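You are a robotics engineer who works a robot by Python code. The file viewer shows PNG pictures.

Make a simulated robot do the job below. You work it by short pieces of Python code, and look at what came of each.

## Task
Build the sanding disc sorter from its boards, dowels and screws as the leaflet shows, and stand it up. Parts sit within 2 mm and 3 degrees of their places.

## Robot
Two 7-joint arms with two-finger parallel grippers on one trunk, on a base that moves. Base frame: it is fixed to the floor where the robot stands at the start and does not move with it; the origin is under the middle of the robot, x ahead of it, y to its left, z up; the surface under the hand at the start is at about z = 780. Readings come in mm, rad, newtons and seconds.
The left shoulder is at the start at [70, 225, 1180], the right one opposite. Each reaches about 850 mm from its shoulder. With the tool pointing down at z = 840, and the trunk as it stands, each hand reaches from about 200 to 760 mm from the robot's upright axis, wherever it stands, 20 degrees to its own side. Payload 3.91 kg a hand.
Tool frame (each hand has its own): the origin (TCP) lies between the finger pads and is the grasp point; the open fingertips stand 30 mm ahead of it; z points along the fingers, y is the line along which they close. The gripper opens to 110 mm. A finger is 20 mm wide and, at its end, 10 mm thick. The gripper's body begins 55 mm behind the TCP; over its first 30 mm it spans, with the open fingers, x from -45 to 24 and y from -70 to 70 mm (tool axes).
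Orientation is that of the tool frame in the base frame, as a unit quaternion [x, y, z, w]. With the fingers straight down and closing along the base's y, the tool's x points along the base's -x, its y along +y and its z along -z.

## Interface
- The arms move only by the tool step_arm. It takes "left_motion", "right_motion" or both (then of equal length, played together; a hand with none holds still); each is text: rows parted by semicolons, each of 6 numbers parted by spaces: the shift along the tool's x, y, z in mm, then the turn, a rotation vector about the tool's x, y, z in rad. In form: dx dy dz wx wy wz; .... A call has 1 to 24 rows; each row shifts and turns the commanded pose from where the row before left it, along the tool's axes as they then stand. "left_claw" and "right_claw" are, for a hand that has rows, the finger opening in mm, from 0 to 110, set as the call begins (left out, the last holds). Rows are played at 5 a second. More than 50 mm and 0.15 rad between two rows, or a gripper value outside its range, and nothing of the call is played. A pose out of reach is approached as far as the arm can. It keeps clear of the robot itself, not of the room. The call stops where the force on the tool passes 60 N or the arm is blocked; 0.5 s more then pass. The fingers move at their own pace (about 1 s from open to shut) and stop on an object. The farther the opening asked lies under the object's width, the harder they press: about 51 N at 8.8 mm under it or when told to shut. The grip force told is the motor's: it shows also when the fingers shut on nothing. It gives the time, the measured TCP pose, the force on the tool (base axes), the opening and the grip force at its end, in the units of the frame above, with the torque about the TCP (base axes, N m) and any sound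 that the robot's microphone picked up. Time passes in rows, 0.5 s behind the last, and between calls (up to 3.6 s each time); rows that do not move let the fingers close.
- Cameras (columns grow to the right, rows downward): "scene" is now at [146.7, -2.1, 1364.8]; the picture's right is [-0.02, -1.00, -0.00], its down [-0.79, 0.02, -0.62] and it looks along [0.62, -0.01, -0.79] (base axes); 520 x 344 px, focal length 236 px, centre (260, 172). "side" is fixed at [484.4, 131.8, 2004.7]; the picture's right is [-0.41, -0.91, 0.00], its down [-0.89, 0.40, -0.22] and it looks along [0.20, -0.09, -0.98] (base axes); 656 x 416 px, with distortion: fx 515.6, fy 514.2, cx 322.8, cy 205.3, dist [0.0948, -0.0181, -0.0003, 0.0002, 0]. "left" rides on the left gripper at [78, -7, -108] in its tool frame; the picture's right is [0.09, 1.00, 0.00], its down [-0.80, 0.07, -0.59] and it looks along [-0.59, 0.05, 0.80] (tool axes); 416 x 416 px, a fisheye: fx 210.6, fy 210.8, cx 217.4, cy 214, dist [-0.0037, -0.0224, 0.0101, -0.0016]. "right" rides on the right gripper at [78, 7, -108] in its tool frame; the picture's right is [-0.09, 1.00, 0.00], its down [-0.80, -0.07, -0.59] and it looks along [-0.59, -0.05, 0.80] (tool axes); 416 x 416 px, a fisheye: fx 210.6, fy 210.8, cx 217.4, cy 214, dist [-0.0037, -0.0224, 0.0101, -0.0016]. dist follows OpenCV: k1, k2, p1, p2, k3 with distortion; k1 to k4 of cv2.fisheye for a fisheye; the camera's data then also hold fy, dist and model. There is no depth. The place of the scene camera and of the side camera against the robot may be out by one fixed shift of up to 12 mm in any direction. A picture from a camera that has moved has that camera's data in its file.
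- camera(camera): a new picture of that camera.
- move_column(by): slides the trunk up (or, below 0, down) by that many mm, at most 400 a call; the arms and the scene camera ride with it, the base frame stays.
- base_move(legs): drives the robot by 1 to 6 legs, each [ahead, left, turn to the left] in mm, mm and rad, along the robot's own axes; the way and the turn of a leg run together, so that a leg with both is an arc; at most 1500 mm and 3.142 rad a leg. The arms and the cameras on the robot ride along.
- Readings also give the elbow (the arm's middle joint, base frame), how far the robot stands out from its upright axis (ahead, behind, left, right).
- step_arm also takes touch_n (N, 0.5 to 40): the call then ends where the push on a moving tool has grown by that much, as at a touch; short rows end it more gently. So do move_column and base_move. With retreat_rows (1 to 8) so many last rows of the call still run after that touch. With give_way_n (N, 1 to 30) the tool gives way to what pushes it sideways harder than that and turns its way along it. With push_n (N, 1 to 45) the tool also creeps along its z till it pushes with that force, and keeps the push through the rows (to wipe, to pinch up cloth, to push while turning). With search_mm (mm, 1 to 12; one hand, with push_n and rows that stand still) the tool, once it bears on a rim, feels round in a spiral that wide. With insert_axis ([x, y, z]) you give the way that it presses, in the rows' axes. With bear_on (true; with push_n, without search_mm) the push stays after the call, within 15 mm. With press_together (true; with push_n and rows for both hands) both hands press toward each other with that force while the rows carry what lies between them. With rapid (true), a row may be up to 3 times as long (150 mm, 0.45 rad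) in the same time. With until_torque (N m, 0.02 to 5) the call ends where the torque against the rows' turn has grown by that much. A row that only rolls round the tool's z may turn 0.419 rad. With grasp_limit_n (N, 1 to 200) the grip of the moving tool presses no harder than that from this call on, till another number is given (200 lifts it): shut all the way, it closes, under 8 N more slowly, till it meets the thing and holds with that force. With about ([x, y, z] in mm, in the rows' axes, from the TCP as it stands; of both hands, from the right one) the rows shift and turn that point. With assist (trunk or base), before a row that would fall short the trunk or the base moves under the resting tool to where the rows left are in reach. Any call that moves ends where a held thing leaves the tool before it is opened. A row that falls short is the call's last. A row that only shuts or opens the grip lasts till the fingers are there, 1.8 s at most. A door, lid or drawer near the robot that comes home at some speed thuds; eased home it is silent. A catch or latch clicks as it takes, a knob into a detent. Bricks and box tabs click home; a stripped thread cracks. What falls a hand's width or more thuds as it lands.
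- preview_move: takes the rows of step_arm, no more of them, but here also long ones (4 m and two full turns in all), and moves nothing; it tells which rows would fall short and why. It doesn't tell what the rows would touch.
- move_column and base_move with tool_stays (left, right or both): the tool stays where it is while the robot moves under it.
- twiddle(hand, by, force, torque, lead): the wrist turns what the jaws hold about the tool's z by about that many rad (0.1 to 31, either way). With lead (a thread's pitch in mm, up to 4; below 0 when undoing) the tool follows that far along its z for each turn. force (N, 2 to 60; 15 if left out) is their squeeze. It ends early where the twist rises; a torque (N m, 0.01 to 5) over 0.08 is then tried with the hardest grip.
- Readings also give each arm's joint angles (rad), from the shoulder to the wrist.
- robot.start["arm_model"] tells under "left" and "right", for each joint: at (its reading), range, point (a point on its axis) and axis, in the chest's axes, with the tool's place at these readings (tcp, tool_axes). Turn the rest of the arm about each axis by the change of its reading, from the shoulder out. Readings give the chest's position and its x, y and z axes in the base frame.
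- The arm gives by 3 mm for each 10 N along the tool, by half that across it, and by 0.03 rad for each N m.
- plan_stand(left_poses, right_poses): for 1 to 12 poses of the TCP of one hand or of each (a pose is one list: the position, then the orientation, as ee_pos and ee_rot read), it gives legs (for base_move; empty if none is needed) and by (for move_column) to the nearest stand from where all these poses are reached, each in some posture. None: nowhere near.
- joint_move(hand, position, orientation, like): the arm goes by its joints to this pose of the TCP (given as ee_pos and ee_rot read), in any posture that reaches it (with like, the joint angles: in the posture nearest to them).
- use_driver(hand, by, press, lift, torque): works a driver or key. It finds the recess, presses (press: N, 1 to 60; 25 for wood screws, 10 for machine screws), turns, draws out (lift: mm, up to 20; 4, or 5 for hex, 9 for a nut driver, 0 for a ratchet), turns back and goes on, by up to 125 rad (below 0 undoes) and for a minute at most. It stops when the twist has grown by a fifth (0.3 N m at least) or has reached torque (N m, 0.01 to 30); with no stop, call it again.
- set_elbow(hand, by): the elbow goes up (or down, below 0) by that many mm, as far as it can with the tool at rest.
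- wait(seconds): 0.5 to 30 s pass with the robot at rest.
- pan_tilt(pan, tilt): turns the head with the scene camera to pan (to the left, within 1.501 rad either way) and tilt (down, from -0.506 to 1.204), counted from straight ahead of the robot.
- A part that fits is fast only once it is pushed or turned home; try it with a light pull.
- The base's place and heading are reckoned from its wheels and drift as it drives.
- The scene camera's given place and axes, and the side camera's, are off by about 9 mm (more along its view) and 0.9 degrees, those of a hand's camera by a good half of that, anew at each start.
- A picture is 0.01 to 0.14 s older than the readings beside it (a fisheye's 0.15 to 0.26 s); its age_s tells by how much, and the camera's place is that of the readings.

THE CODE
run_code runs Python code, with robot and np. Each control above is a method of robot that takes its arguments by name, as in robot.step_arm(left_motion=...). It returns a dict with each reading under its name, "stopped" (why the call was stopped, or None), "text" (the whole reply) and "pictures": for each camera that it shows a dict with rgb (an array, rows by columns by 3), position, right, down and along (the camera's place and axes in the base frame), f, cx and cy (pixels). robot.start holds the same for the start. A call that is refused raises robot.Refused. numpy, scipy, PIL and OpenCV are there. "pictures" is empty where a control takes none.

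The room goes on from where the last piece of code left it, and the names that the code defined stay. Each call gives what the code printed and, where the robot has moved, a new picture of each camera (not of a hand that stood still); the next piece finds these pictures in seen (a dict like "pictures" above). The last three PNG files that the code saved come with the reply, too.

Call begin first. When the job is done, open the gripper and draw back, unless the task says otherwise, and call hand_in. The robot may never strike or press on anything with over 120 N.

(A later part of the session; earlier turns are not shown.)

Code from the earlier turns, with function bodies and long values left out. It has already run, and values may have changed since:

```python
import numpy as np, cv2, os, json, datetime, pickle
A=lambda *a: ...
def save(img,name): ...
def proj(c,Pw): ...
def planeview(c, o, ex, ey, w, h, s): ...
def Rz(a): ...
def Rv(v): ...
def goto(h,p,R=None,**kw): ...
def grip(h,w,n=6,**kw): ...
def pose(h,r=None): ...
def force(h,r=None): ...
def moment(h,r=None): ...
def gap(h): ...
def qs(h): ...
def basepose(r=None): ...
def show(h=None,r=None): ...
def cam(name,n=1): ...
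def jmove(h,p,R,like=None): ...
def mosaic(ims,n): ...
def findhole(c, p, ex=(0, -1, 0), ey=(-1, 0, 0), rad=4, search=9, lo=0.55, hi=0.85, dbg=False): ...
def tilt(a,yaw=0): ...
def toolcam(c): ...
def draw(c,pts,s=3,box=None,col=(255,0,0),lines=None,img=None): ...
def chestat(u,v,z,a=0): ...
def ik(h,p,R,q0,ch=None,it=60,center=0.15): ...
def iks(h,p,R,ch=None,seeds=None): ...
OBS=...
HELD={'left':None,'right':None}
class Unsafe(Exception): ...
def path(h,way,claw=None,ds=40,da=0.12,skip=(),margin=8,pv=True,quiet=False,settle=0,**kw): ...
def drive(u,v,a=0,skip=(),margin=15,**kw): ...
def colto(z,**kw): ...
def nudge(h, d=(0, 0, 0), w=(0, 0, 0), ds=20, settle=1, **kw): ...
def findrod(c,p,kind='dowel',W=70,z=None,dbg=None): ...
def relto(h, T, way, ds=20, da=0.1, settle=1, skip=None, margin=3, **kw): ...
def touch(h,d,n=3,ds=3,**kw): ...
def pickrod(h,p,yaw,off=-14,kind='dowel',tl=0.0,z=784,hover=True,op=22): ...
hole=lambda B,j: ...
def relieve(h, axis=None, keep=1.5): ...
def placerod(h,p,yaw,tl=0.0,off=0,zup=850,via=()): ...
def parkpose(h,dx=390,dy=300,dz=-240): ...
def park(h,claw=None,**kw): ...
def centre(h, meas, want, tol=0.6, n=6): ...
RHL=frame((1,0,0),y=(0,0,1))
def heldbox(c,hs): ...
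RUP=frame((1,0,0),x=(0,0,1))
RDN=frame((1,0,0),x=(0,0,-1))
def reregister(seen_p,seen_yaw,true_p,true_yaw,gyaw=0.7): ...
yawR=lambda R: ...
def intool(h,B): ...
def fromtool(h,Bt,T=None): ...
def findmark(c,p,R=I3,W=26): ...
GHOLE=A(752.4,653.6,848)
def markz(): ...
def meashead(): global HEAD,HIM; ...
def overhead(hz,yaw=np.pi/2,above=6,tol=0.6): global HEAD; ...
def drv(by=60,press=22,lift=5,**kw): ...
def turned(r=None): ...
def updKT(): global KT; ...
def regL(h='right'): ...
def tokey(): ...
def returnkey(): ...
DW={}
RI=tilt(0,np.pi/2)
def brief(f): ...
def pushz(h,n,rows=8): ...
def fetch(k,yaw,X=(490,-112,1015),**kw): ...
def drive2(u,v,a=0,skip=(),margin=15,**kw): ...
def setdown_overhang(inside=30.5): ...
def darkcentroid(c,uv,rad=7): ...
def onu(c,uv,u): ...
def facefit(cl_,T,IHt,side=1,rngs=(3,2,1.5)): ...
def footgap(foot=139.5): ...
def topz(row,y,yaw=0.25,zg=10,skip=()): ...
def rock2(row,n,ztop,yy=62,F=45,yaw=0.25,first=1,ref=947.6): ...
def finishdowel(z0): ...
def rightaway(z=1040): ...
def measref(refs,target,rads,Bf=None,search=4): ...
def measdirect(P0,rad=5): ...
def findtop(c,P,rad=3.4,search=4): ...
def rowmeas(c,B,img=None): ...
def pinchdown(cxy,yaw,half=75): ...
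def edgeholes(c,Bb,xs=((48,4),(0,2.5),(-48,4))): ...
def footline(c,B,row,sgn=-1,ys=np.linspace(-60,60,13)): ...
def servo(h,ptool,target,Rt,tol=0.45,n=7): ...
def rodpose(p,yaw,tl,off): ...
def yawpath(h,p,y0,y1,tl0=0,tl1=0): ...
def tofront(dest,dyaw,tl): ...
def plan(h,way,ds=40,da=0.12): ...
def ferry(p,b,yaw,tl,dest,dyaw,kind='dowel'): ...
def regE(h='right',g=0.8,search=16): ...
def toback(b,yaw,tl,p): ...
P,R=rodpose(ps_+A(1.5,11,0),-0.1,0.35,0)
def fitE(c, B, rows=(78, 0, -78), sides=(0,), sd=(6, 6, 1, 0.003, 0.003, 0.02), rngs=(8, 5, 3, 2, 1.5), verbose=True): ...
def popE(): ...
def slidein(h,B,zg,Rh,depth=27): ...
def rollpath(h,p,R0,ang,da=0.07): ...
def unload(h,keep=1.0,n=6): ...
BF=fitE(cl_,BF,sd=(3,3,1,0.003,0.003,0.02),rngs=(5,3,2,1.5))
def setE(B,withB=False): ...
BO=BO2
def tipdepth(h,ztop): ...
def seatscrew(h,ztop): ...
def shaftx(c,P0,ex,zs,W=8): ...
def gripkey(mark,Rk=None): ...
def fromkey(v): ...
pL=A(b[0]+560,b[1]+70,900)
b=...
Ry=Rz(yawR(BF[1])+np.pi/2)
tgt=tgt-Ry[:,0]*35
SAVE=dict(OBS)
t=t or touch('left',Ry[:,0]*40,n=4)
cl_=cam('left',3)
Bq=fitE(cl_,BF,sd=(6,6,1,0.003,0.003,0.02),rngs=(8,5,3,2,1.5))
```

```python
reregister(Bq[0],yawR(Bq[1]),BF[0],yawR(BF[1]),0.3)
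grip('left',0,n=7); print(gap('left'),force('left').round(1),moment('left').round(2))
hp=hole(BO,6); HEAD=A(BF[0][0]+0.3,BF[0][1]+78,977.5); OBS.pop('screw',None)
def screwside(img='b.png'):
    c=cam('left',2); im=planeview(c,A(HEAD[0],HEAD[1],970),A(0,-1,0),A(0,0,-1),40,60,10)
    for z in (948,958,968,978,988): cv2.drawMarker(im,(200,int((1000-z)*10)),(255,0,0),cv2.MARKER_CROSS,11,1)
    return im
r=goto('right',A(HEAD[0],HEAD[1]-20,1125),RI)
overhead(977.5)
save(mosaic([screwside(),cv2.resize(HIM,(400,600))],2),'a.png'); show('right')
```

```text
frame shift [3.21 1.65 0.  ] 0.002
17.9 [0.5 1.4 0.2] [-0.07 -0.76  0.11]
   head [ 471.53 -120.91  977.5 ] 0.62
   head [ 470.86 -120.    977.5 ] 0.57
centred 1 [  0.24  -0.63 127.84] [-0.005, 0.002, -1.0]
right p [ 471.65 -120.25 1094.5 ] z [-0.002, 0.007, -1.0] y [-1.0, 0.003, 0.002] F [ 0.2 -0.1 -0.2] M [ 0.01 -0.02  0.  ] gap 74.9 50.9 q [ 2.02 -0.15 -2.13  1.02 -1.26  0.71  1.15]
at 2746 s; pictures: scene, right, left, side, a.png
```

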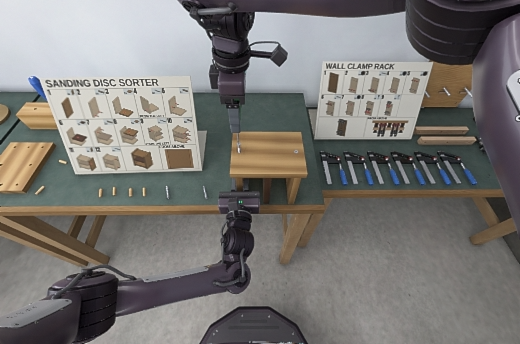

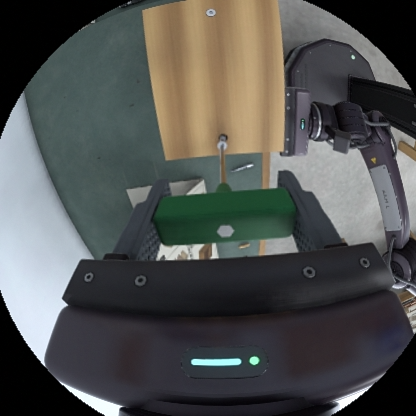

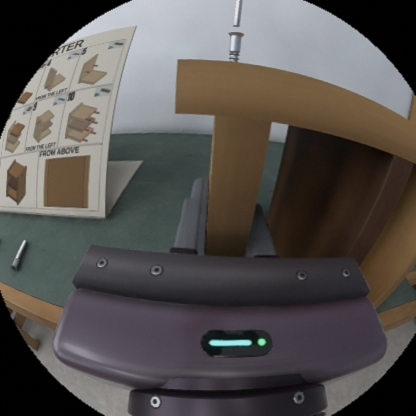

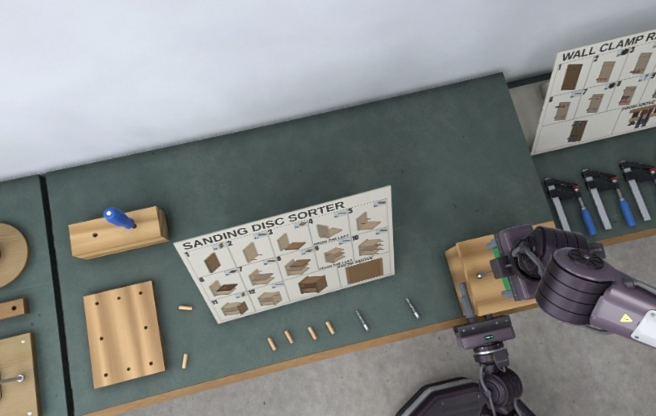

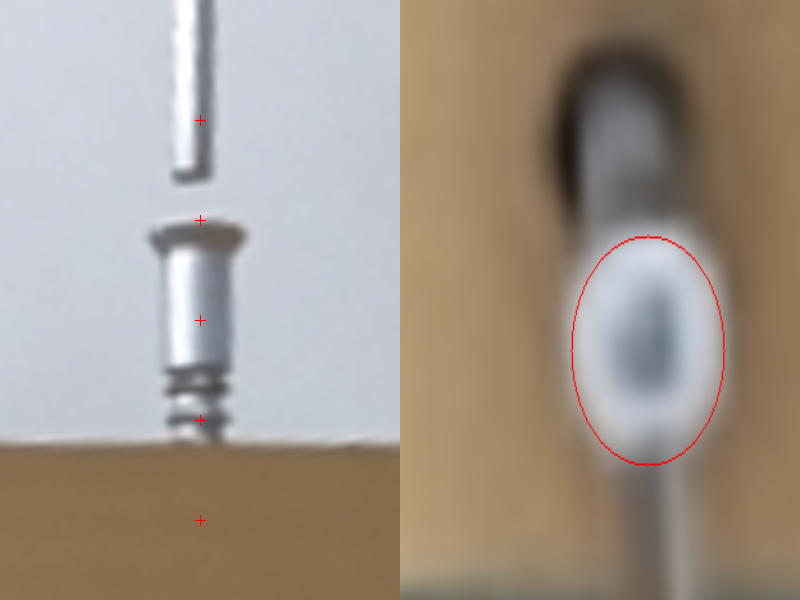

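```python
show('left')
r=drv()
print(turned(r)); save(screwside(),'a.png')
```

```text
left p [ 435.94 -118.91  862.3 ] z [1.0, 0.001, 0.01] y [0.001, -1.0, 0.0] F [ 0.5  1.1 -0.3] M [ 0.04 -0.76  0.29] gap 17.9 50.9 q [ 0.4   0.23 -1.53  1.19  1.31 -0.3  -2.5 ]
   >> turned: 14.172
right p [ 470.65 -122.28 1085.8 ] z [-0.006, 0.009, -1.0] y [-0.221, 0.975, 0.01] F [-0.9 -0.2 -0.9] M [-0.    0.01 -0.01] gap 74.9 51.5 q [ 1.86 -0.11 -1.87  0.91 -1.48  0.44  2.35]
time 62 tip [ 469.85 -122.24  973.23] mark [ -0.3    0.27 -16.87] left [ 435.73 -119.28  862.5 ] [ 0.3  1.7 -0.3]
14.172
at 2807 s; pictures: scene, right, side, a.png
```

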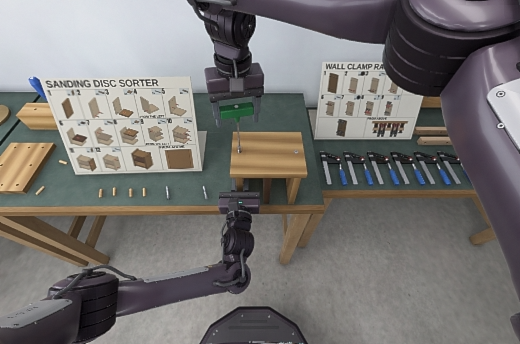

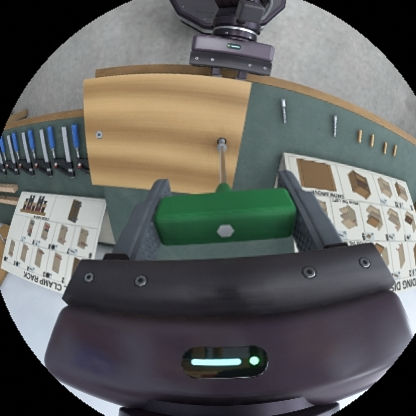

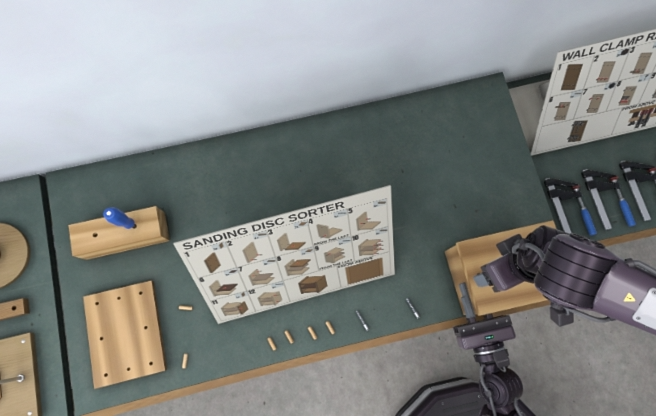

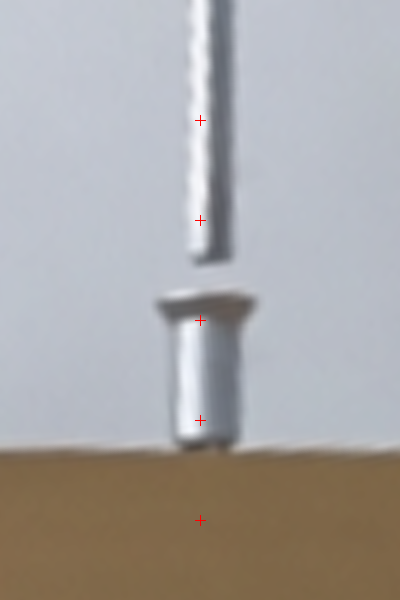

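```python
TOT=14.17
def again(z0=977.5):
    global TOT
    updKT(); hz=max(z0-TOT/(2*np.pi)*3,z0-29.3)
    nudge('right',(0,0,6))
    overhead(hz); r=drv(); TOT+=turned(r); print('total',round(TOT,1),'stopped:',r['stopped']); return r
ims=[]
for i in range(2):
    r=again(); ims.append(screwside())
save(mosaic(ims,2),'a.png')
```

```text
head [ 470.78 -119.99  970.73] 0.55
   head [ 471.19 -121.16  970.73] 0.56
centred 1 [  0.9   -1.3  126.76] [-0.0, 0.004, -1.0]
   >> turned: 13.963
right p [ 471.36 -121.47 1079.8 ] z [-0.009, 0.004, -1.0] y [-0.269, 0.963, 0.006] F [-0.1  0.3 -0.2] M [0.03 0.01 0.  ] gap 74.9 50.9 q [ 1.84 -0.12 -1.87  0.89 -1.48  0.43  2.29]
time 54 tip [ 470.26 -122.    966.48] mark [ -0.3    0.48 -17.04] left [ 435.54 -119.34  862.3 ] [-2.2  0.4  0.4]
total 28.1 stopped: None
   head [ 471.48 -121.38  964.07] 0.7
   head [ 471.06 -122.38  964.07] 0.61
centred 1 [  0.58  -1.07 127.36] [0.002, -0.0, -1.0]
   >> turned: 14.102
right p [ 470.94 -121.06 1072.2 ] z [-0.015, 0.001, -1.0] y [-0.215, 0.977, 0.004] F [-0.5 -0.  -0.8] M [-0.    0.01 -0.01] gap 74.9 50.7 q [ 1.82 -0.13 -1.87  0.88 -1.48  0.4   2.34]
time 53 tip [ 469.2  -121.95  959.15] mark [ -0.3    0.17 -16.48] left [ 434.52 -121.69  861.9 ] [-1.   0.5  0. ]
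total 42.2 stopped: None
at 2927 s; pictures: scene, right, side, a.png
```

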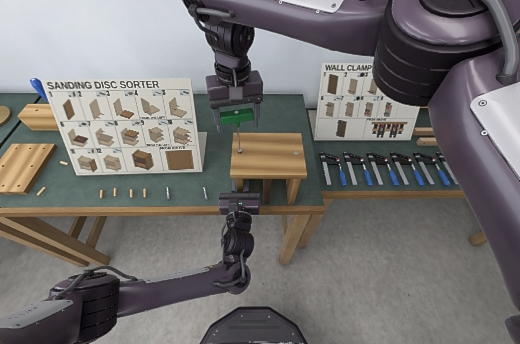

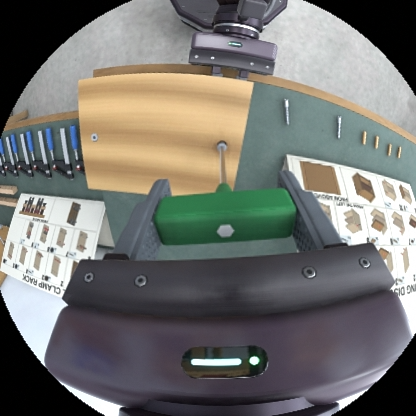

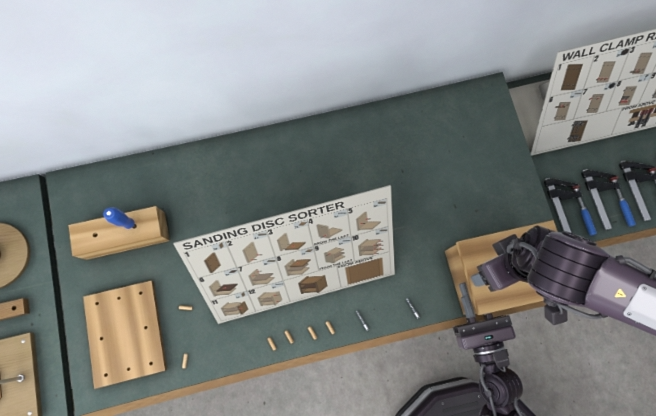

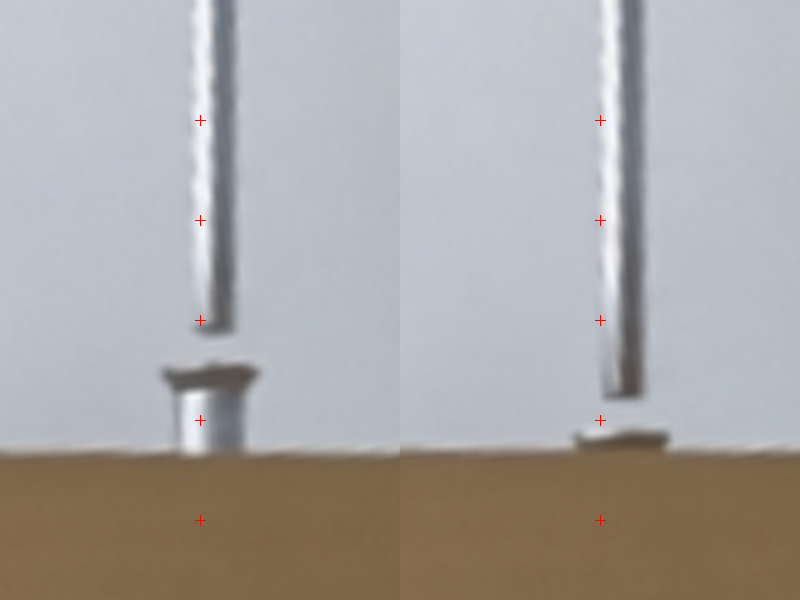

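```python
for i in range(3):
    r=again()
    if r['stopped'] or 'grown' in r['text']: break
print(r['text'][:400])
```

```text
head [ 471.33 -121.73  957.33] 0.67
   head [ 470.66 -121.39  957.33] 0.68
   head [ 470.75 -121.64  957.33] 0.67
centred 2 [  0.69  -0.62 127.12] [-0.003, 0.002, -1.0]
   >> turned: 9.879
right p [ 471.85 -121.34 1067.8 ] z [-0.006, -0.001, -1.0] y [-0.104, 0.995, -0.0] F [ 1.1 -0.2 -0.3] M [-0.   -0.02  0.  ] gap 74.9 50.5 q [ 1.82 -0.12 -1.86  0.89 -1.48  0.39  2.46]
time 52 tip [ 470.97 -122.39  954.5 ] mark [ -0.3    0.15 -16.95] left [ 434.71 -120.49  861.5 ] [-1.2 -0.1 -0.3]
total 52.1 stopped: None
   head [ 472.58 -121.43  952.62] 0.71
   head [ 472.16 -122.02  952.62] 0.67
   head [ 471.91 -121.85  952.62] 0.69
centred 2 [  0.01  -0.89 128.08] [0.0, 0.003, -1.0]
   >> turned: 10.489 | stopped: the twist has grown
right p [ 471.39 -123.84 1056.5 ] z [-0.003, 0.008, -1.0] y [0.403, -0.915, -0.008] F [-1.5 -0.8  4. ] M [-0.09  0.12 -0.05] gap 74.9 51.2 q [ 1.84 -0.12 -1.96  0.95 -1.38  0.46 -0.94]
STOPPED the twist has grown
time 50 tip [ 471.   -122.05  943.3 ] mark [ -0.3   -0.02 -17.36] left [ 434.15 -121.48  861.6 ] [-1.6  1.7  2. ]
total 62.6 stopped: the twist has grown
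t: 3046.1
left_ee_pos: [335.5, -225.6, 861.6]
left_ee_rot: [0.698, -0.097, 0.702, 0.098]
left_contact_force: [-1.1, 2.1, 2.0]
left_moment: [0.31, 0.73, -0.45]
left_finger_gap: 17.9
left_finger_force: 50.9
left_joint angles: [0.391, 0.223, -1.527, 1.178, 1.302, -0.288, -2.492]
left_elbow: [65.2, 94.3, 1007.1]
right_ee_pos: [370.8, -237.7, 1056.5]
right_ee_rot: [0.997, 0.074, 0.0, -0.004]
right_cont
at 3046 s; pictures: scene, right, side
```

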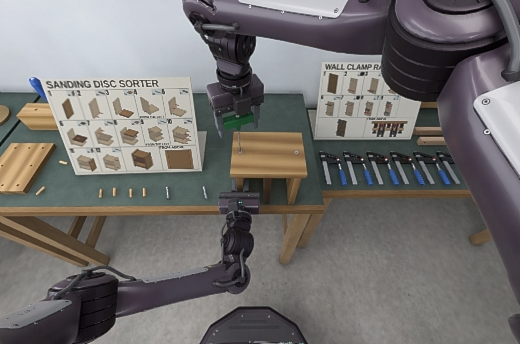

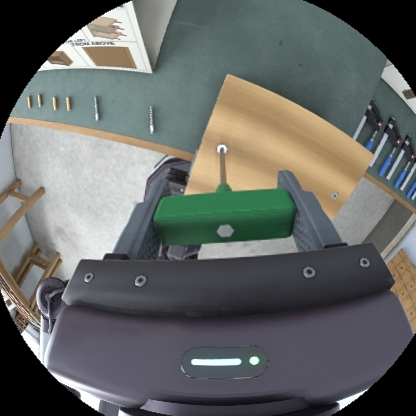

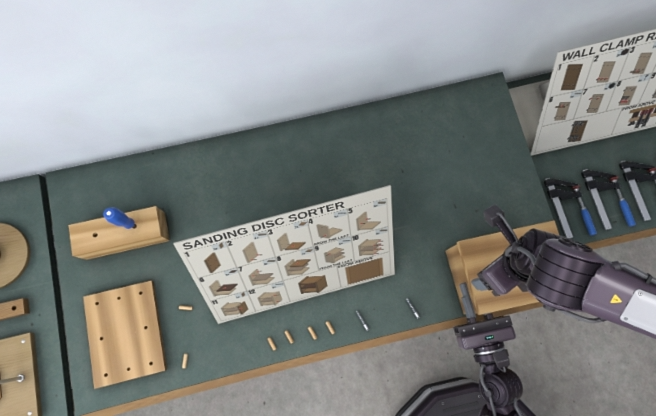

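```python
t=touch('right',(0,0,14),n=10,ds=2); print(t,force('right').round(1),markz())
nudge('right',(0,0,25))
p=pose('right')[0]
r=path('right',yawpath('right',A(471,-140,1105),np.arctan2(-pose('right')[1][1,0],-pose('right')[1][0,0])%(2*np.pi),np.pi/2),settle=1)
c=cam('right',3)
a1=planeview(c,A(470,-122,948),A(0,-1,0),A(-1,0,0),30,30,16); a2=planeview(c,A(470,-278,948),A(0,-1,0),A(-1,0,0),30,30,16)
save(mosaic([a1,a2],2),'a.png'); show()
```

```text
False [-0.2  0.5 -1.3] [ -0.3   -0.02 -17.37]
left p [ 434.8 -121.2  862.8] z [1.0, -0.004, 0.01] y [-0.004, -1.0, 0.0] F [0.6 1.2 0.2] M [ 0.07 -0.54  0.04] gap 17.9 51.2 q [ 0.39  0.22 -1.52  1.16  1.31 -0.28 -2.49]
right p [ 471.38 -137.84 1102.9 ] z [-0.001, -0.002, -1.0] y [-1.0, -0.001, 0.001] F [-0.4 -1.1 -0.8] M [-0.01  0.03  0.  ] gap 74.9 50.9 q [ 2.02 -0.09 -2.1   1.06 -1.29  0.67  1.12]
base [-93.172, -157.231, -0.002] chest z 1282.7 t 3052.7
at 3053 s; pictures: scene, right, left, side, a.png
```

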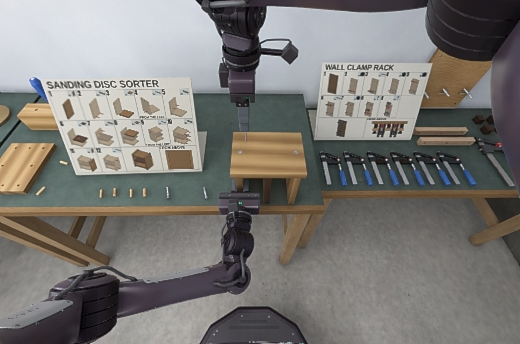

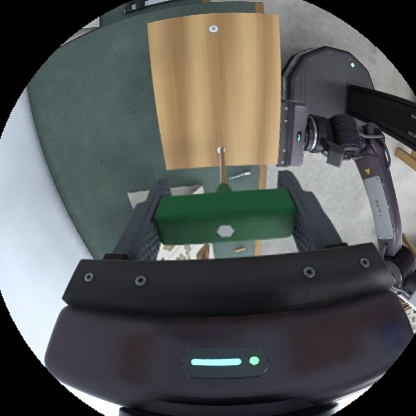

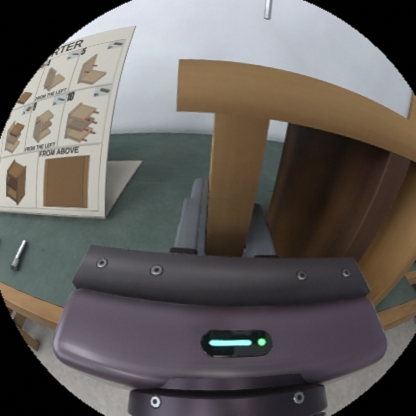

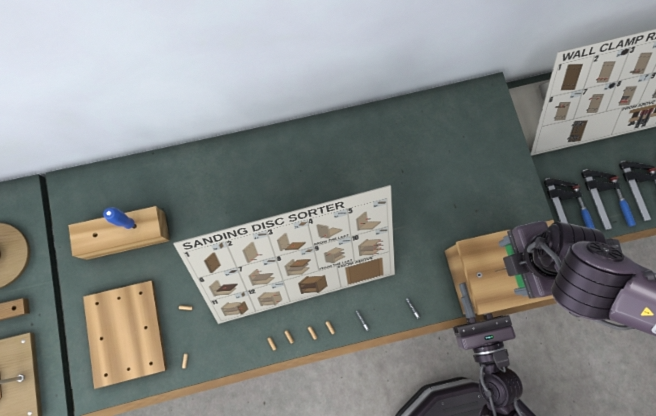

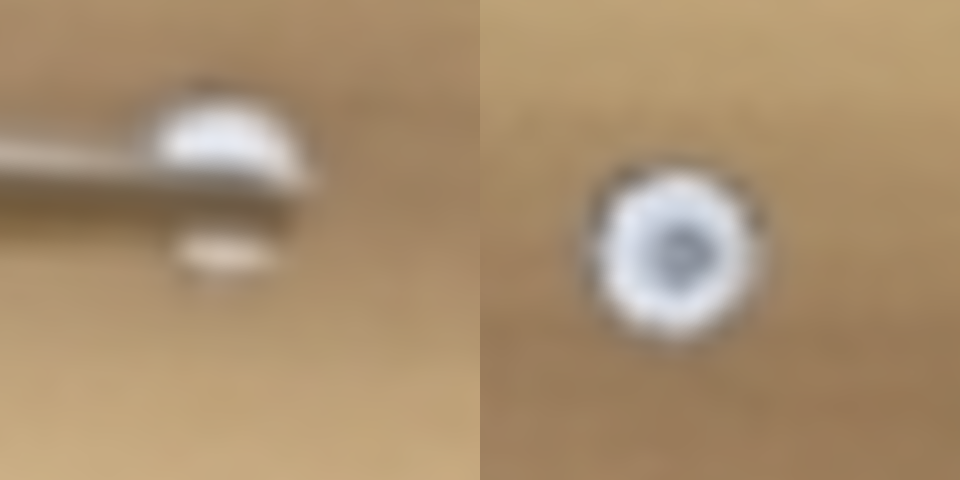

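```python
r=path('right',[(A(440,-330,1130),RI),(A(380,-400,1130),RI)])
grip('left',44,n=6)
r=drive(-200,-200,0,tool_stays='left')
t=touch('left',(-50,0,0),n=5); t=touch('left',(-55,0,0),n=5); print(t,pose('left')[0])
r=drive(-215,-290,0)
r=path('left',[(A(320,-200,890),Rv(A(-0.8,0,0))@RUP),(A(315,-200,890),RHL),(A(315,-200,890),Rv(A(-0.8,0,0))@RHL),(A(325,-200,880),RDN)],settle=2)
cl_=cam('left',3); Bq=fitE(cl_,BF,sd=(12,12,1,0.003,0.003,0.03),rngs=(12,8,5,3,2,1.5))
save(draw(cl_,None,3,(60,20,380,280),lines=fitE.lines),'a.png'); show()
```

```text
False [ 330.14 -122.11  862.1 ]
E [ 472.73 -201.09  930.19] turn [-0.0002, -0.001, -0.0014] n 252 med 0.14 inl 0.92
left p [ 324.54 -199.11  880.6 ] z [1.0, -0.003, -0.0] y [0.003, 1.0, 0.003] F [-0.3  0.4  0.4] M [-0.02 -0.01  0.01] gap 44.0 0.0 q [ 0.01  0.24 -0.84  1.45  0.85  0.07  0.33]
right p [ 254.4  -535.81 1129.5 ] z [-0.002, 0.007, -1.0] y [-1.0, 0.003, 0.002] F [-0.5 -0.4 -1.5] M [ 0.02 -0.   -0.02] gap 74.9 50.5 q [ 2.38  0.76 -2.27  1.85 -1.32  0.51  0.96]
base [-216.686, -290.603, -0.001] chest z 1280.8 t 3077.3
at 3077 s; pictures: scene, right, left, side, a.png
```

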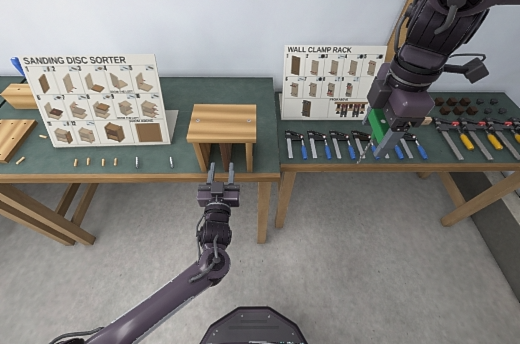

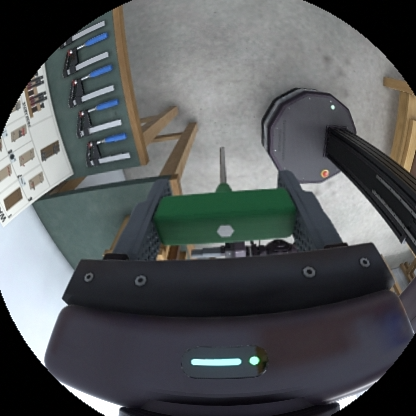

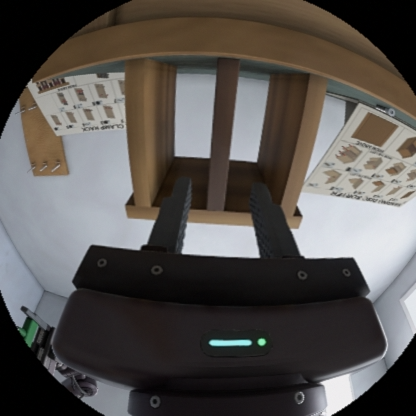

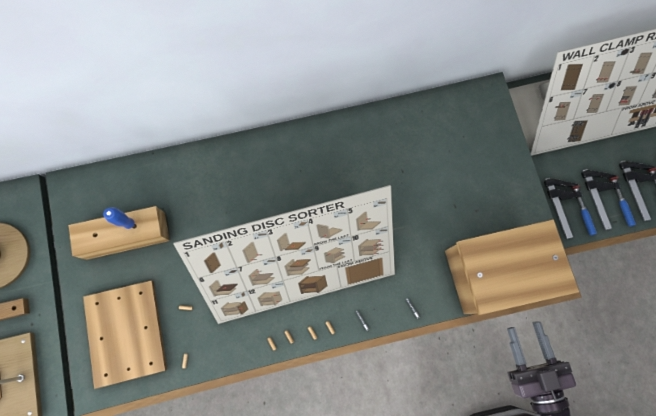

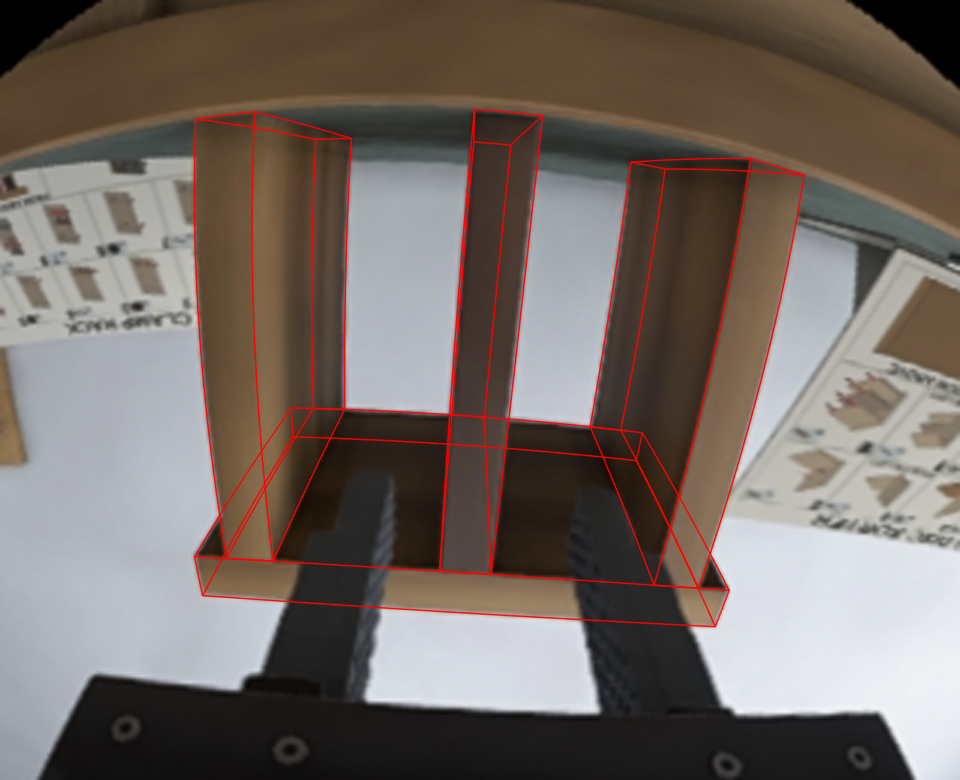

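```python
reregister(Bq[0],yawR(Bq[1]),BF[0],yawR(BF[1]),0.7)
def gripmid(B,Rh,zg,withB=False,T=None):
    popE(); Ry=Rz((yawR(B[1])+np.pi/2+np.pi/2)%np.pi-np.pi/2)
    tgt=A(B[0][0],B[0][1],zg)-Ry[:,0]*27
    path('left',[(tgt-Ry[:,0]*90,Ry@Rh)],margin=3,settle=1)
    e=tgt-Ry[:,0]*90-pose('left')[0]; print(e.round(1)); nudge('left',e*A(0,0.7,0.7))
    t=touch('left',Ry[:,0]*45,n=4); t=t or touch('left',Ry[:,0]*(tgt[0]-pose('left')[0][0]),n=4); print(t,(pose('left')[0]-tgt).round(1),force('left').round(1))
    if t: raise Unsafe('touched on the way in')
    grip('left',0,n=7); print(gap('left'),force('left').round(1),moment('left').round(2))
    Bt=intool('left',B)
    nudge('left',(0,0,14),ds=3,settle=3); print(gap('left'),force('left').round(1),moment('left').round(2))
    return Bt
def inhandE(Bt,sides=(0,)):
    tc=toolcam(cam('left',3)); return fitE(tc,Bt,sides=sides,sd=(2,2,2,0.03,0.03,0.01),rngs=(5,3,2,1.5))
BAt=gripmid(BF,RDN,879); BAt=inhandE(BAt)
HELD['left']=heldbox((BAt[0][0]+66,0,BAt[0][2]),(84,100,75))
r=path('left',[(A(445,-200,938),RDN)],ds=12,skip=('held-table',))
r=rollpath('left',(448,-200,940),RDN,np.pi/2); inhandE(BAt)
r=rollpath('left',(450,-200,940),RHL,np.pi/2); BAt=inhandE(BAt)
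def laydown(Bt,upaxis,zlow,uv):
    Bw=fromtool('left',Bt); w=np.cross(Bw[1]@A(upaxis),A(0,0,1)); nudge('left',(0,0,0),w)
    Bw=fromtool('left',Bt); zb=(Bw[0]+Bw[1]@A(zlow))[2]; p=pose('left')[0]
    goto('left',A(uv[0],uv[1],p[2]-(zb-780)+10),pose('left')[1],skip=('held-table',),ds=12,settle=1)
    t=touch('left',(0,0,-17),n=8,ds=1.5); print(t,pose('left')[0],force('left').round(1),moment('left').round(2))
    unload('left'); B=fromtool('left',Bt); print(B[0])
    grip('left',44,n=6); HELD['left']=None
    touch('left',(-55,0,0),n=5); touch('left',(-55,0,0),n=5)
    return B
Bq=laydown(BAt,(0,0,1),(0,0,-18),(450,-200))
cl_=cam('left',3); Bq=fitE(cl_,Bq,sd=(3,3,1,0.003,0.003,0.02),rngs=(5,3,2,1.5))
save(draw(cl_,None,3,(60,20,380,280),lines=fitE.lines),'a.png'); show()
```

```text
frame shift [-5.26  0.93  0.  ] -0.001
[ 3.2 -0.3  0.1]
False [ 1.6  0.5 -0.1] [-0.1 -0.5 -1. ]
17.7 [-0.2  1.4  0.1] [ 0.06 -0.04  0.05]
17.7 [ -0.   -0.3 -12.2] [-0.02  0.29 -0.01]
E [-50.75  -0.22  23.99] turn [-0.0012, -0.0025, 0.0003] n 151 med 0.17 inl 0.92
E [-50.77  -0.17  24.04] turn [-0.0014, 0.0013, 0.0005] n 168 med 0.13 inl 0.89
E [-50.79  -0.16  24.2 ] turn [-0.0011, 0.0011, 0.0018] n 168 med 0.19 inl 0.89
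True [ 450.83 -200.06  848.  ] [ 1.2 -0.1 -9.7] [-0.06  0.1   0.07]
unloaded [ 450.79 -200.28  848.  ] [-0.9  0.6  1.8] [ 0.34  0.92 -0.38]
[ 475.52 -200.36  797.47]
E [ 476.01 -200.63  797.17] turn [0.0078, -0.0026, -0.0046] n 327 med 0.26 inl 0.89
left p [ 340.44 -200.36  845.1 ] z [1.0, -0.005, 0.006] y [-0.005, -1.0, 0.009] F [0.2 0.1 0.6] M [0.01 0.02 0.02] gap 43.7 0.0 q [ 0.56  0.31 -1.76  1.07  1.3  -0.46 -2.21]
right p [ 248.43 -535.49 1128.6 ] z [-0.002, 0.007, -1.0] y [-1.0, 0.004, 0.002] F [ 0.4  0.3 -1.5] M [-0.02 -0.01  0.  ] gap 74.9 50.4 q [ 2.38  0.76 -2.27  1.86 -1.32  0.51  0.96]
base [-222.028, -289.0, -0.002] chest z 1281.8 t 3122.9
at 3123 s; pictures: scene, left, side, a.png
```

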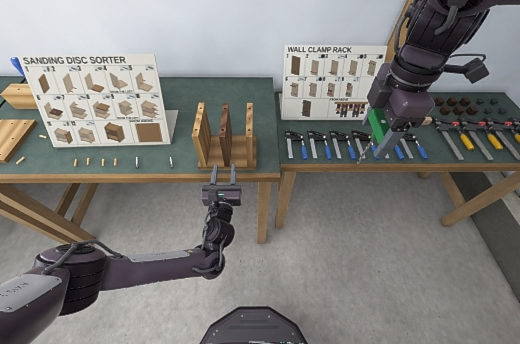

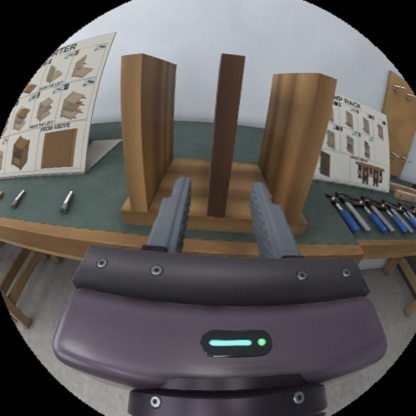

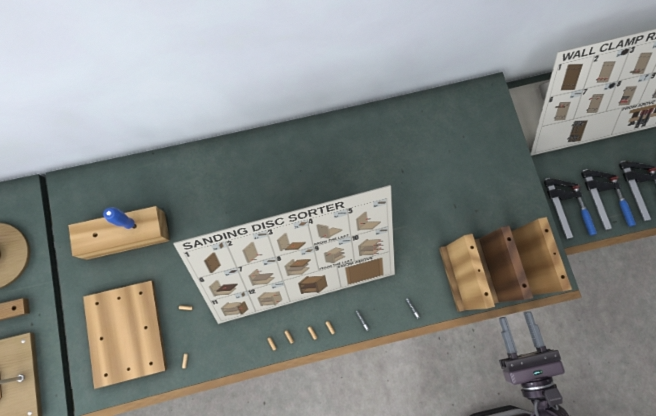

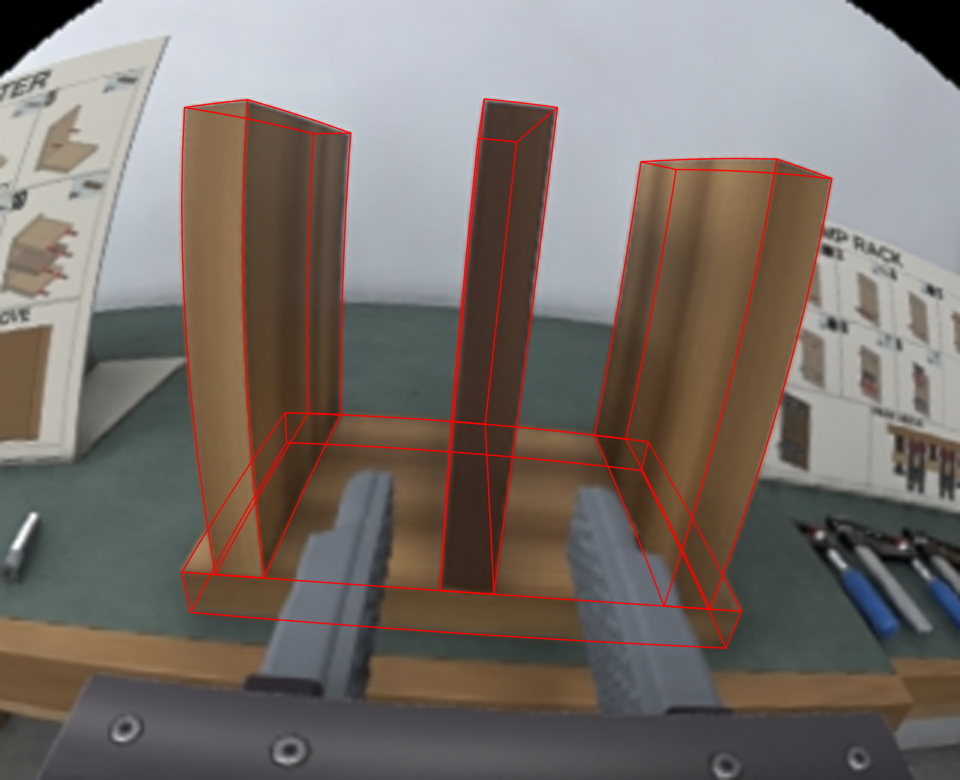

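```python
BA=(A(Bq[0][0],Bq[0][1],798),Rz(yawR(Bq[1]))); setE(BA); print(BA[0],yawR(BA[1]))
def leftout():
    p=pose('left')[0]
    path('left',[(A(320,p[1]+10,p[2]+40),Rv(A(0.8,0,0))@RHL),(A(290,p[1]+70,960),Rv(A(0,-0.8,0))@tilt(0,-np.pi/2))],claw=22)
    park('left',22)
leftout(); print(qs('left').round(2))
r=colto(1320)
r=drive(-130,-200,0)
b=basepose(); r=goto('right',A(b[0]+450,b[1]-200,1130),RI)
tokey()
r=path('right',[(A(560,640,1080),RI)])
regL('right')
returnkey()
c=cam('right',2); print(findmark(c,A(GHOLE[0],GHOLE[1],915.4))); show()
```

```text
[ 476.01 -200.63  798.  ] 1.566850622794156
[ 0.68  1.71 -0.79  2.18 -0.97  0.33  1.62]
board [528.87 638.13 795.75] yaw -0.0104 normal [0.0003, -0.0001, 1.0] holes [0, 1, 2, 3, 4, 5, 6, 7] px 0.04
frame shift [2.33 3.67 0.  ] 0.0055
centred 2 [  0.78  -0.43 129.45] [-0.005, -0.001, -1.0]
   >> the right tool went since the first touch: [0.3, -3.4, -60.0]
right p [750.48 652.99 898.6 ] z [-0.004, 0.008, -1.0] y [-1.0, 0.01, 0.004] F [ 0.4 -0.9  2.9] M [-0.08 -0.   -0.01] gap 74.9 51.2 q [ 1.53  0.41 -2.19  0.96 -1.    0.32  0.92]
tip z 786.0342832299265
(array([749.98, 657.03, 915.4 ]), np.float32(7.7160416))
left p [ 409.26 1132.4  1079.2 ] z [0.324, -0.396, -0.859] y [0.344, 0.895, -0.283] F [-0.2 -0.5  0.8] M [-0.01  0.01 -0.02] gap 22.1 0.0 q [ 0.65  1.72 -0.76  2.19 -0.96  0.33  1.62]
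right p [750.3 651.8 967.9] z [0.003, 0.013, -1.0] y [-1.0, 0.01, -0.002] F [-0.4 -0.2  0.3] M [ 0.03 -0.02 -0.01] gap 100.0 0.1 q [ 1.68  0.49 -2.13  1.11 -1.13  0.31  0.93]
base [104.356, 739.23, 0.265] chest z 1320.6 t 3169.1
at 3169 s; pictures: scene, right, left, side
```

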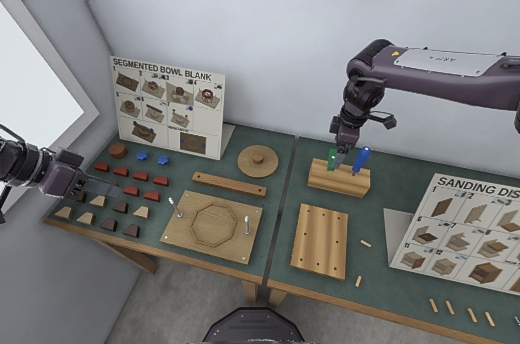

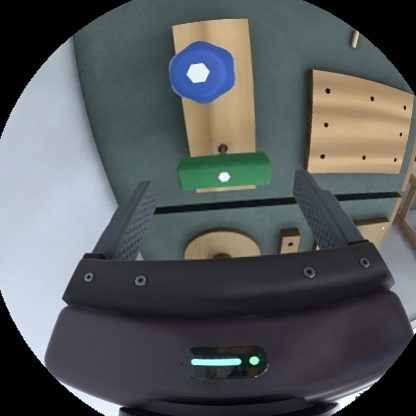

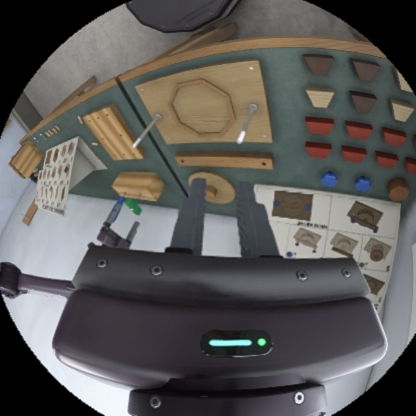

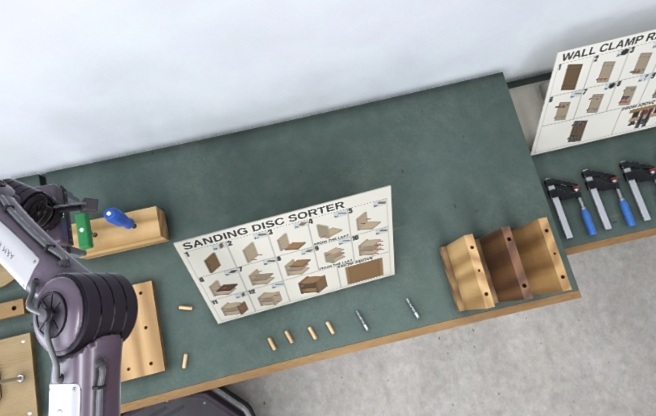

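```python
r=path('right',[(A(750,654,1030),RI),(A(600,600,1030),RI),(A(550,520,950),tilt(0,1.25))],claw=22)
f_=pickrod('right',DW['b']['p'],1.25,off=0)
r=path('right',[(A(500,500,900),tilt(0,1.0))])
r=placerod('right',A(435,385,784),0.3,zup=880)
r=path('right',[(A(420,400,1040),tilt(0.1,0.8))])
r=drive(-130,740,0.25); r=drive(-130,740,0)
park('right',26)
p,R=parkpose('left'); r=jmove('left',p,R,like=[2,1.6,-2,2.15,-1.15,0.28,1.55])
r=drive(-130,-40,0); r=drive(10,-40,0)
r=goto('right',A(480,-150,1040),tilt(0,1.0)); regE(search=20); regE()
show()
```

```text
rod at [553.08 506.33 784.  ] yaw 1.27 len 32.0 wid 8.7
touch True 0.4
gap 5.9 5.9 50.8
Traceback (most recent call last):
  File "code214", line 3, in <module>
    r=path('right',[(A(500,500,900),tilt(0,1.0))])
Unsafe: right too near: {'body-leaf': 6.8}
at 3179 s; pictures: scene, right, side
```

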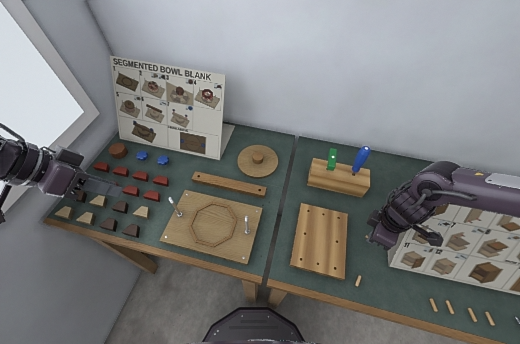

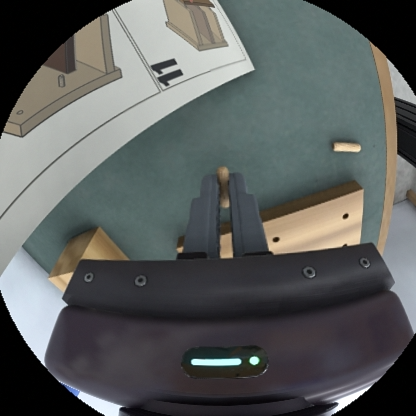

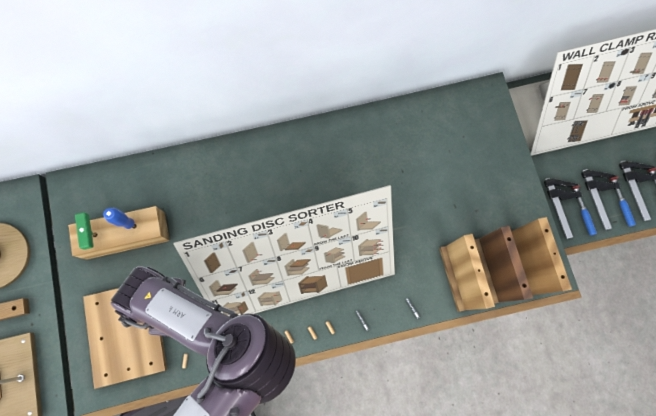

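```python
r=path('right',[(A(540,530,880),pose('right')[1]),(A(480,520,900),tilt(0,1.0))],margin=4)
r=placerod('right',A(435,385,784),0.3,zup=880)
r=path('right',[(A(420,400,1040),tilt(0.1,0.8))])
r=drive(-130,740,0.25); r=drive(-130,740,0)
park('right',26)
p,R=parkpose('left'); r=jmove('left',p,R,like=[2,1.6,-2,2.15,-1.15,0.28,1.55])
r=drive(-130,-40,0); r=drive(10,-40,0)
r=goto('right',A(480,-150,1040),tilt(0,1.0)); regE(search=20); regE()
show()
```

```text
placed True [434.74 386.87 852.1 ]
board [ 473.46 -199.62  797.05] yaw 1.5653 normal [0.0021, -0.0003, 1.0] holes [0, 1, 2, 4, 5] px 0.11
frame shift [ 2.55 -1.02  0.  ] 0.0012
board [ 476.01 -200.64  797.05] yaw 1.5666 normal [0.0021, -0.0003, 1.0] holes [0, 1, 2, 4, 5] px 0.11
frame shift [0. 0. 0.] 0.0002
left p [ 406.35  258.38 1077.8 ] z [0.197, -0.467, -0.862] y [0.571, 0.77, -0.286] F [ 0.7 -0.1 -0.1] M [ 0.   -0.01 -0.02] gap 22.1 0.0 q [ 1.62  1.65 -1.66  2.17 -1.11  0.29  1.58]
right p [ 482.32 -152.12 1039.8 ] z [0.004, -0.005, -1.0] y [-0.84, 0.543, -0.006] F [-0.8 -0.3  0.4] M [-0.02 -0.02  0.  ] gap 26.2 0.0 q [ 1.68  0.54 -1.75  1.74 -1.43  0.06  1.76]
base [11.904, -39.871, -0.008] chest z 1320.4 t 3206.8
at 3207 s; pictures: scene, right, left, side
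```

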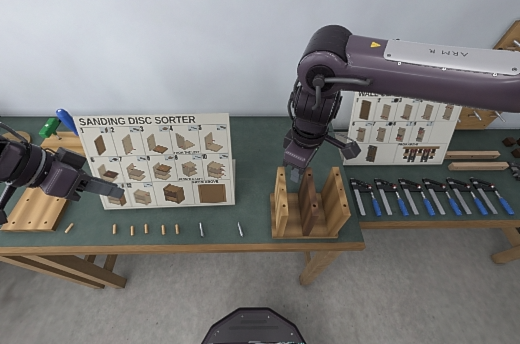

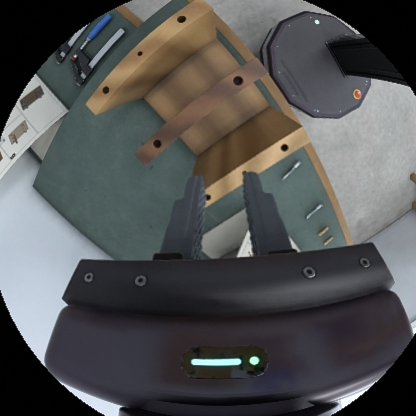

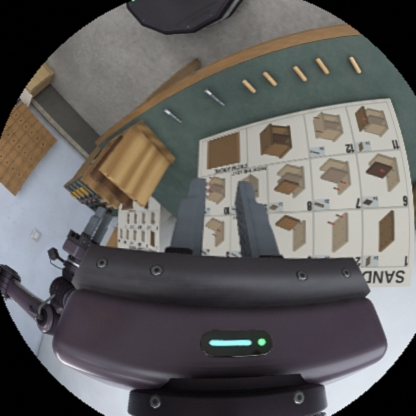

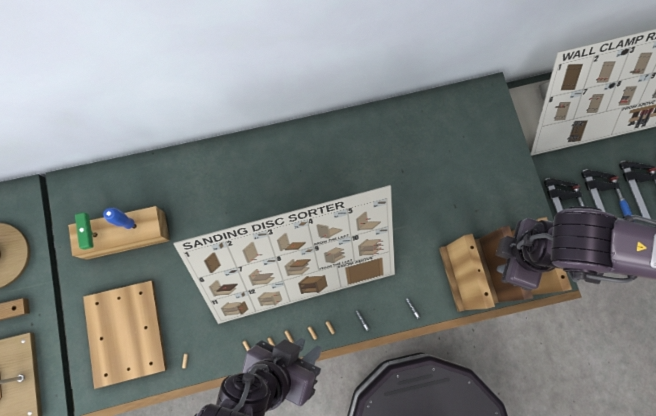

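```python
c=cam('left',3); STG={}
for k,p in dict(g=(435,195),h=(435,240),i=(435,285),j=(435,330),b=(435,385)).items():
    f_=findrod(c,A(p[0],p[1],784),W=56); f_.pop('im',None); STG[k]=f_; print(k,f_['p'].round(1),f_['d'].round(2),round(f_['len'],1))
STG['e']={'p':A(440.1,525.1,784),'d':A(-0.96,0.29,0)}
def starttop(row,y):
    P=BA[0]+BA[1]@A(row,y,150); sk=tuple('fing-'+k for k in ('sh1','sh2','sh3'))
    path('right',[(A(P[0],P[1],1060),RI),(A(P[0],P[1],948+82),RI)],margin=5,settle=2)
    c=cam('right',2); f=findhole(c,P,rad=4,search=5); print('hole off',(f['p']-P).round(1),round(f['r'],1),round(f['rough'],3)); P=f['p']
    relto('right',c['T'],[(A(P[0],P[1],948+59),RI)],settle=2)
    m=measdirect(P); e=centre('right',m,(0.5,0,59))
    uv=proj(m.c,m.P); im=draw(m.c,[m.P],6,(175,140,265,230))
    z0=pose('right')[0][2]-e[2]
    t=touch('right',(0,0,-(e[2]-46)-9),n=5,ds=2); d=46-(pose('right')[0][2]-z0)
    print(t,'entered',round(d,1),force('right').round(1),round(z0,1))
    return z0,d,im
def finishtop(z0):
    for n,rows in ((12,8),(17,5)):
        z,F=pushz('right',n,rows); print(' push',n,'tip depth',round(46-(z-z0),1),F.round(1))
        if 46-(z-z0)>9: break
    relieve('right'); grip('right',22,n=4)
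    nudge('right',(0,0,z0+30+28-pose('right')[0][2])); grip('right',0,n=4)
    t=touch('right',(0,0,-15),n=4,ds=2); print(' top',t,round(pose('right')[0][2]-30-948,1))
    for n in (28,35,41,45):
        z,F=pushz('right',n,10); print(' push',n,'stands',round(z-30-948,1),F.round(1))
        if z-30-948<12.0: break
    relieve('right'); nudge('right',(0,0,6))
    t=touch('right',(0,0,-13),n=3,ds=1.5); hgt=pose('right')[0][2]-30-948; print(' stands',t,round(hgt,1))
    nudge('right',(0,0,30))
    return hgt
def rightaway2():
    p=pose('right')[0]
    path('right',[(A(p[0],p[1],1050),RI),(A(470,-300,1075),tilt(0.3,1.0))],claw=26,margin=5)
rightaway2()
im=fetch('g',0.3,X=(480,-58,1025))
z0,d,im2=starttop(78,-48)
save(mosaic([im,cv2.resize(im2,(1080,540))],1),'a.png') if False else (save(im,'a.png'),save(im2,'b.png'))
```

```text
g [432.8 192.  784. ] [-0.96 -0.26  0.  ] 32.7
h [430.9 234.3 784. ] [-0.96 -0.29  0.  ] 32.6
i [435.2 287.8 784. ] [-0.96 -0.3   0.  ] 33.1
j [429.9 329.  784. ] [-0.96 -0.28  0.  ] 32.9
b [436.1 384.4 784. ] [-0.96 -0.29  0.  ] 32.9
rod at [433.95 196.12 784.  ] yaw 0.29 len 32.5 wid 9.3
touch True 0.6
gap 6.3 6.3 50.6
takeover err [-1.43 -0.76  0.55] gapB 6.3 F [-0.48  1.73  3.5 ] [-0.75 -1.77 -2.5 ]
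gapB 6.3
hole off [-0.5  3.5  0. ] 4.0 0.016
centred 0 [ 1.06 -0.01 59.32] [0.005, 0.0, -1.0]
True entered 4.4 [-0.   0.5 -2.2] 947.9
at 3241 s; pictures: scene, right, left, side, a.png, b.png
```

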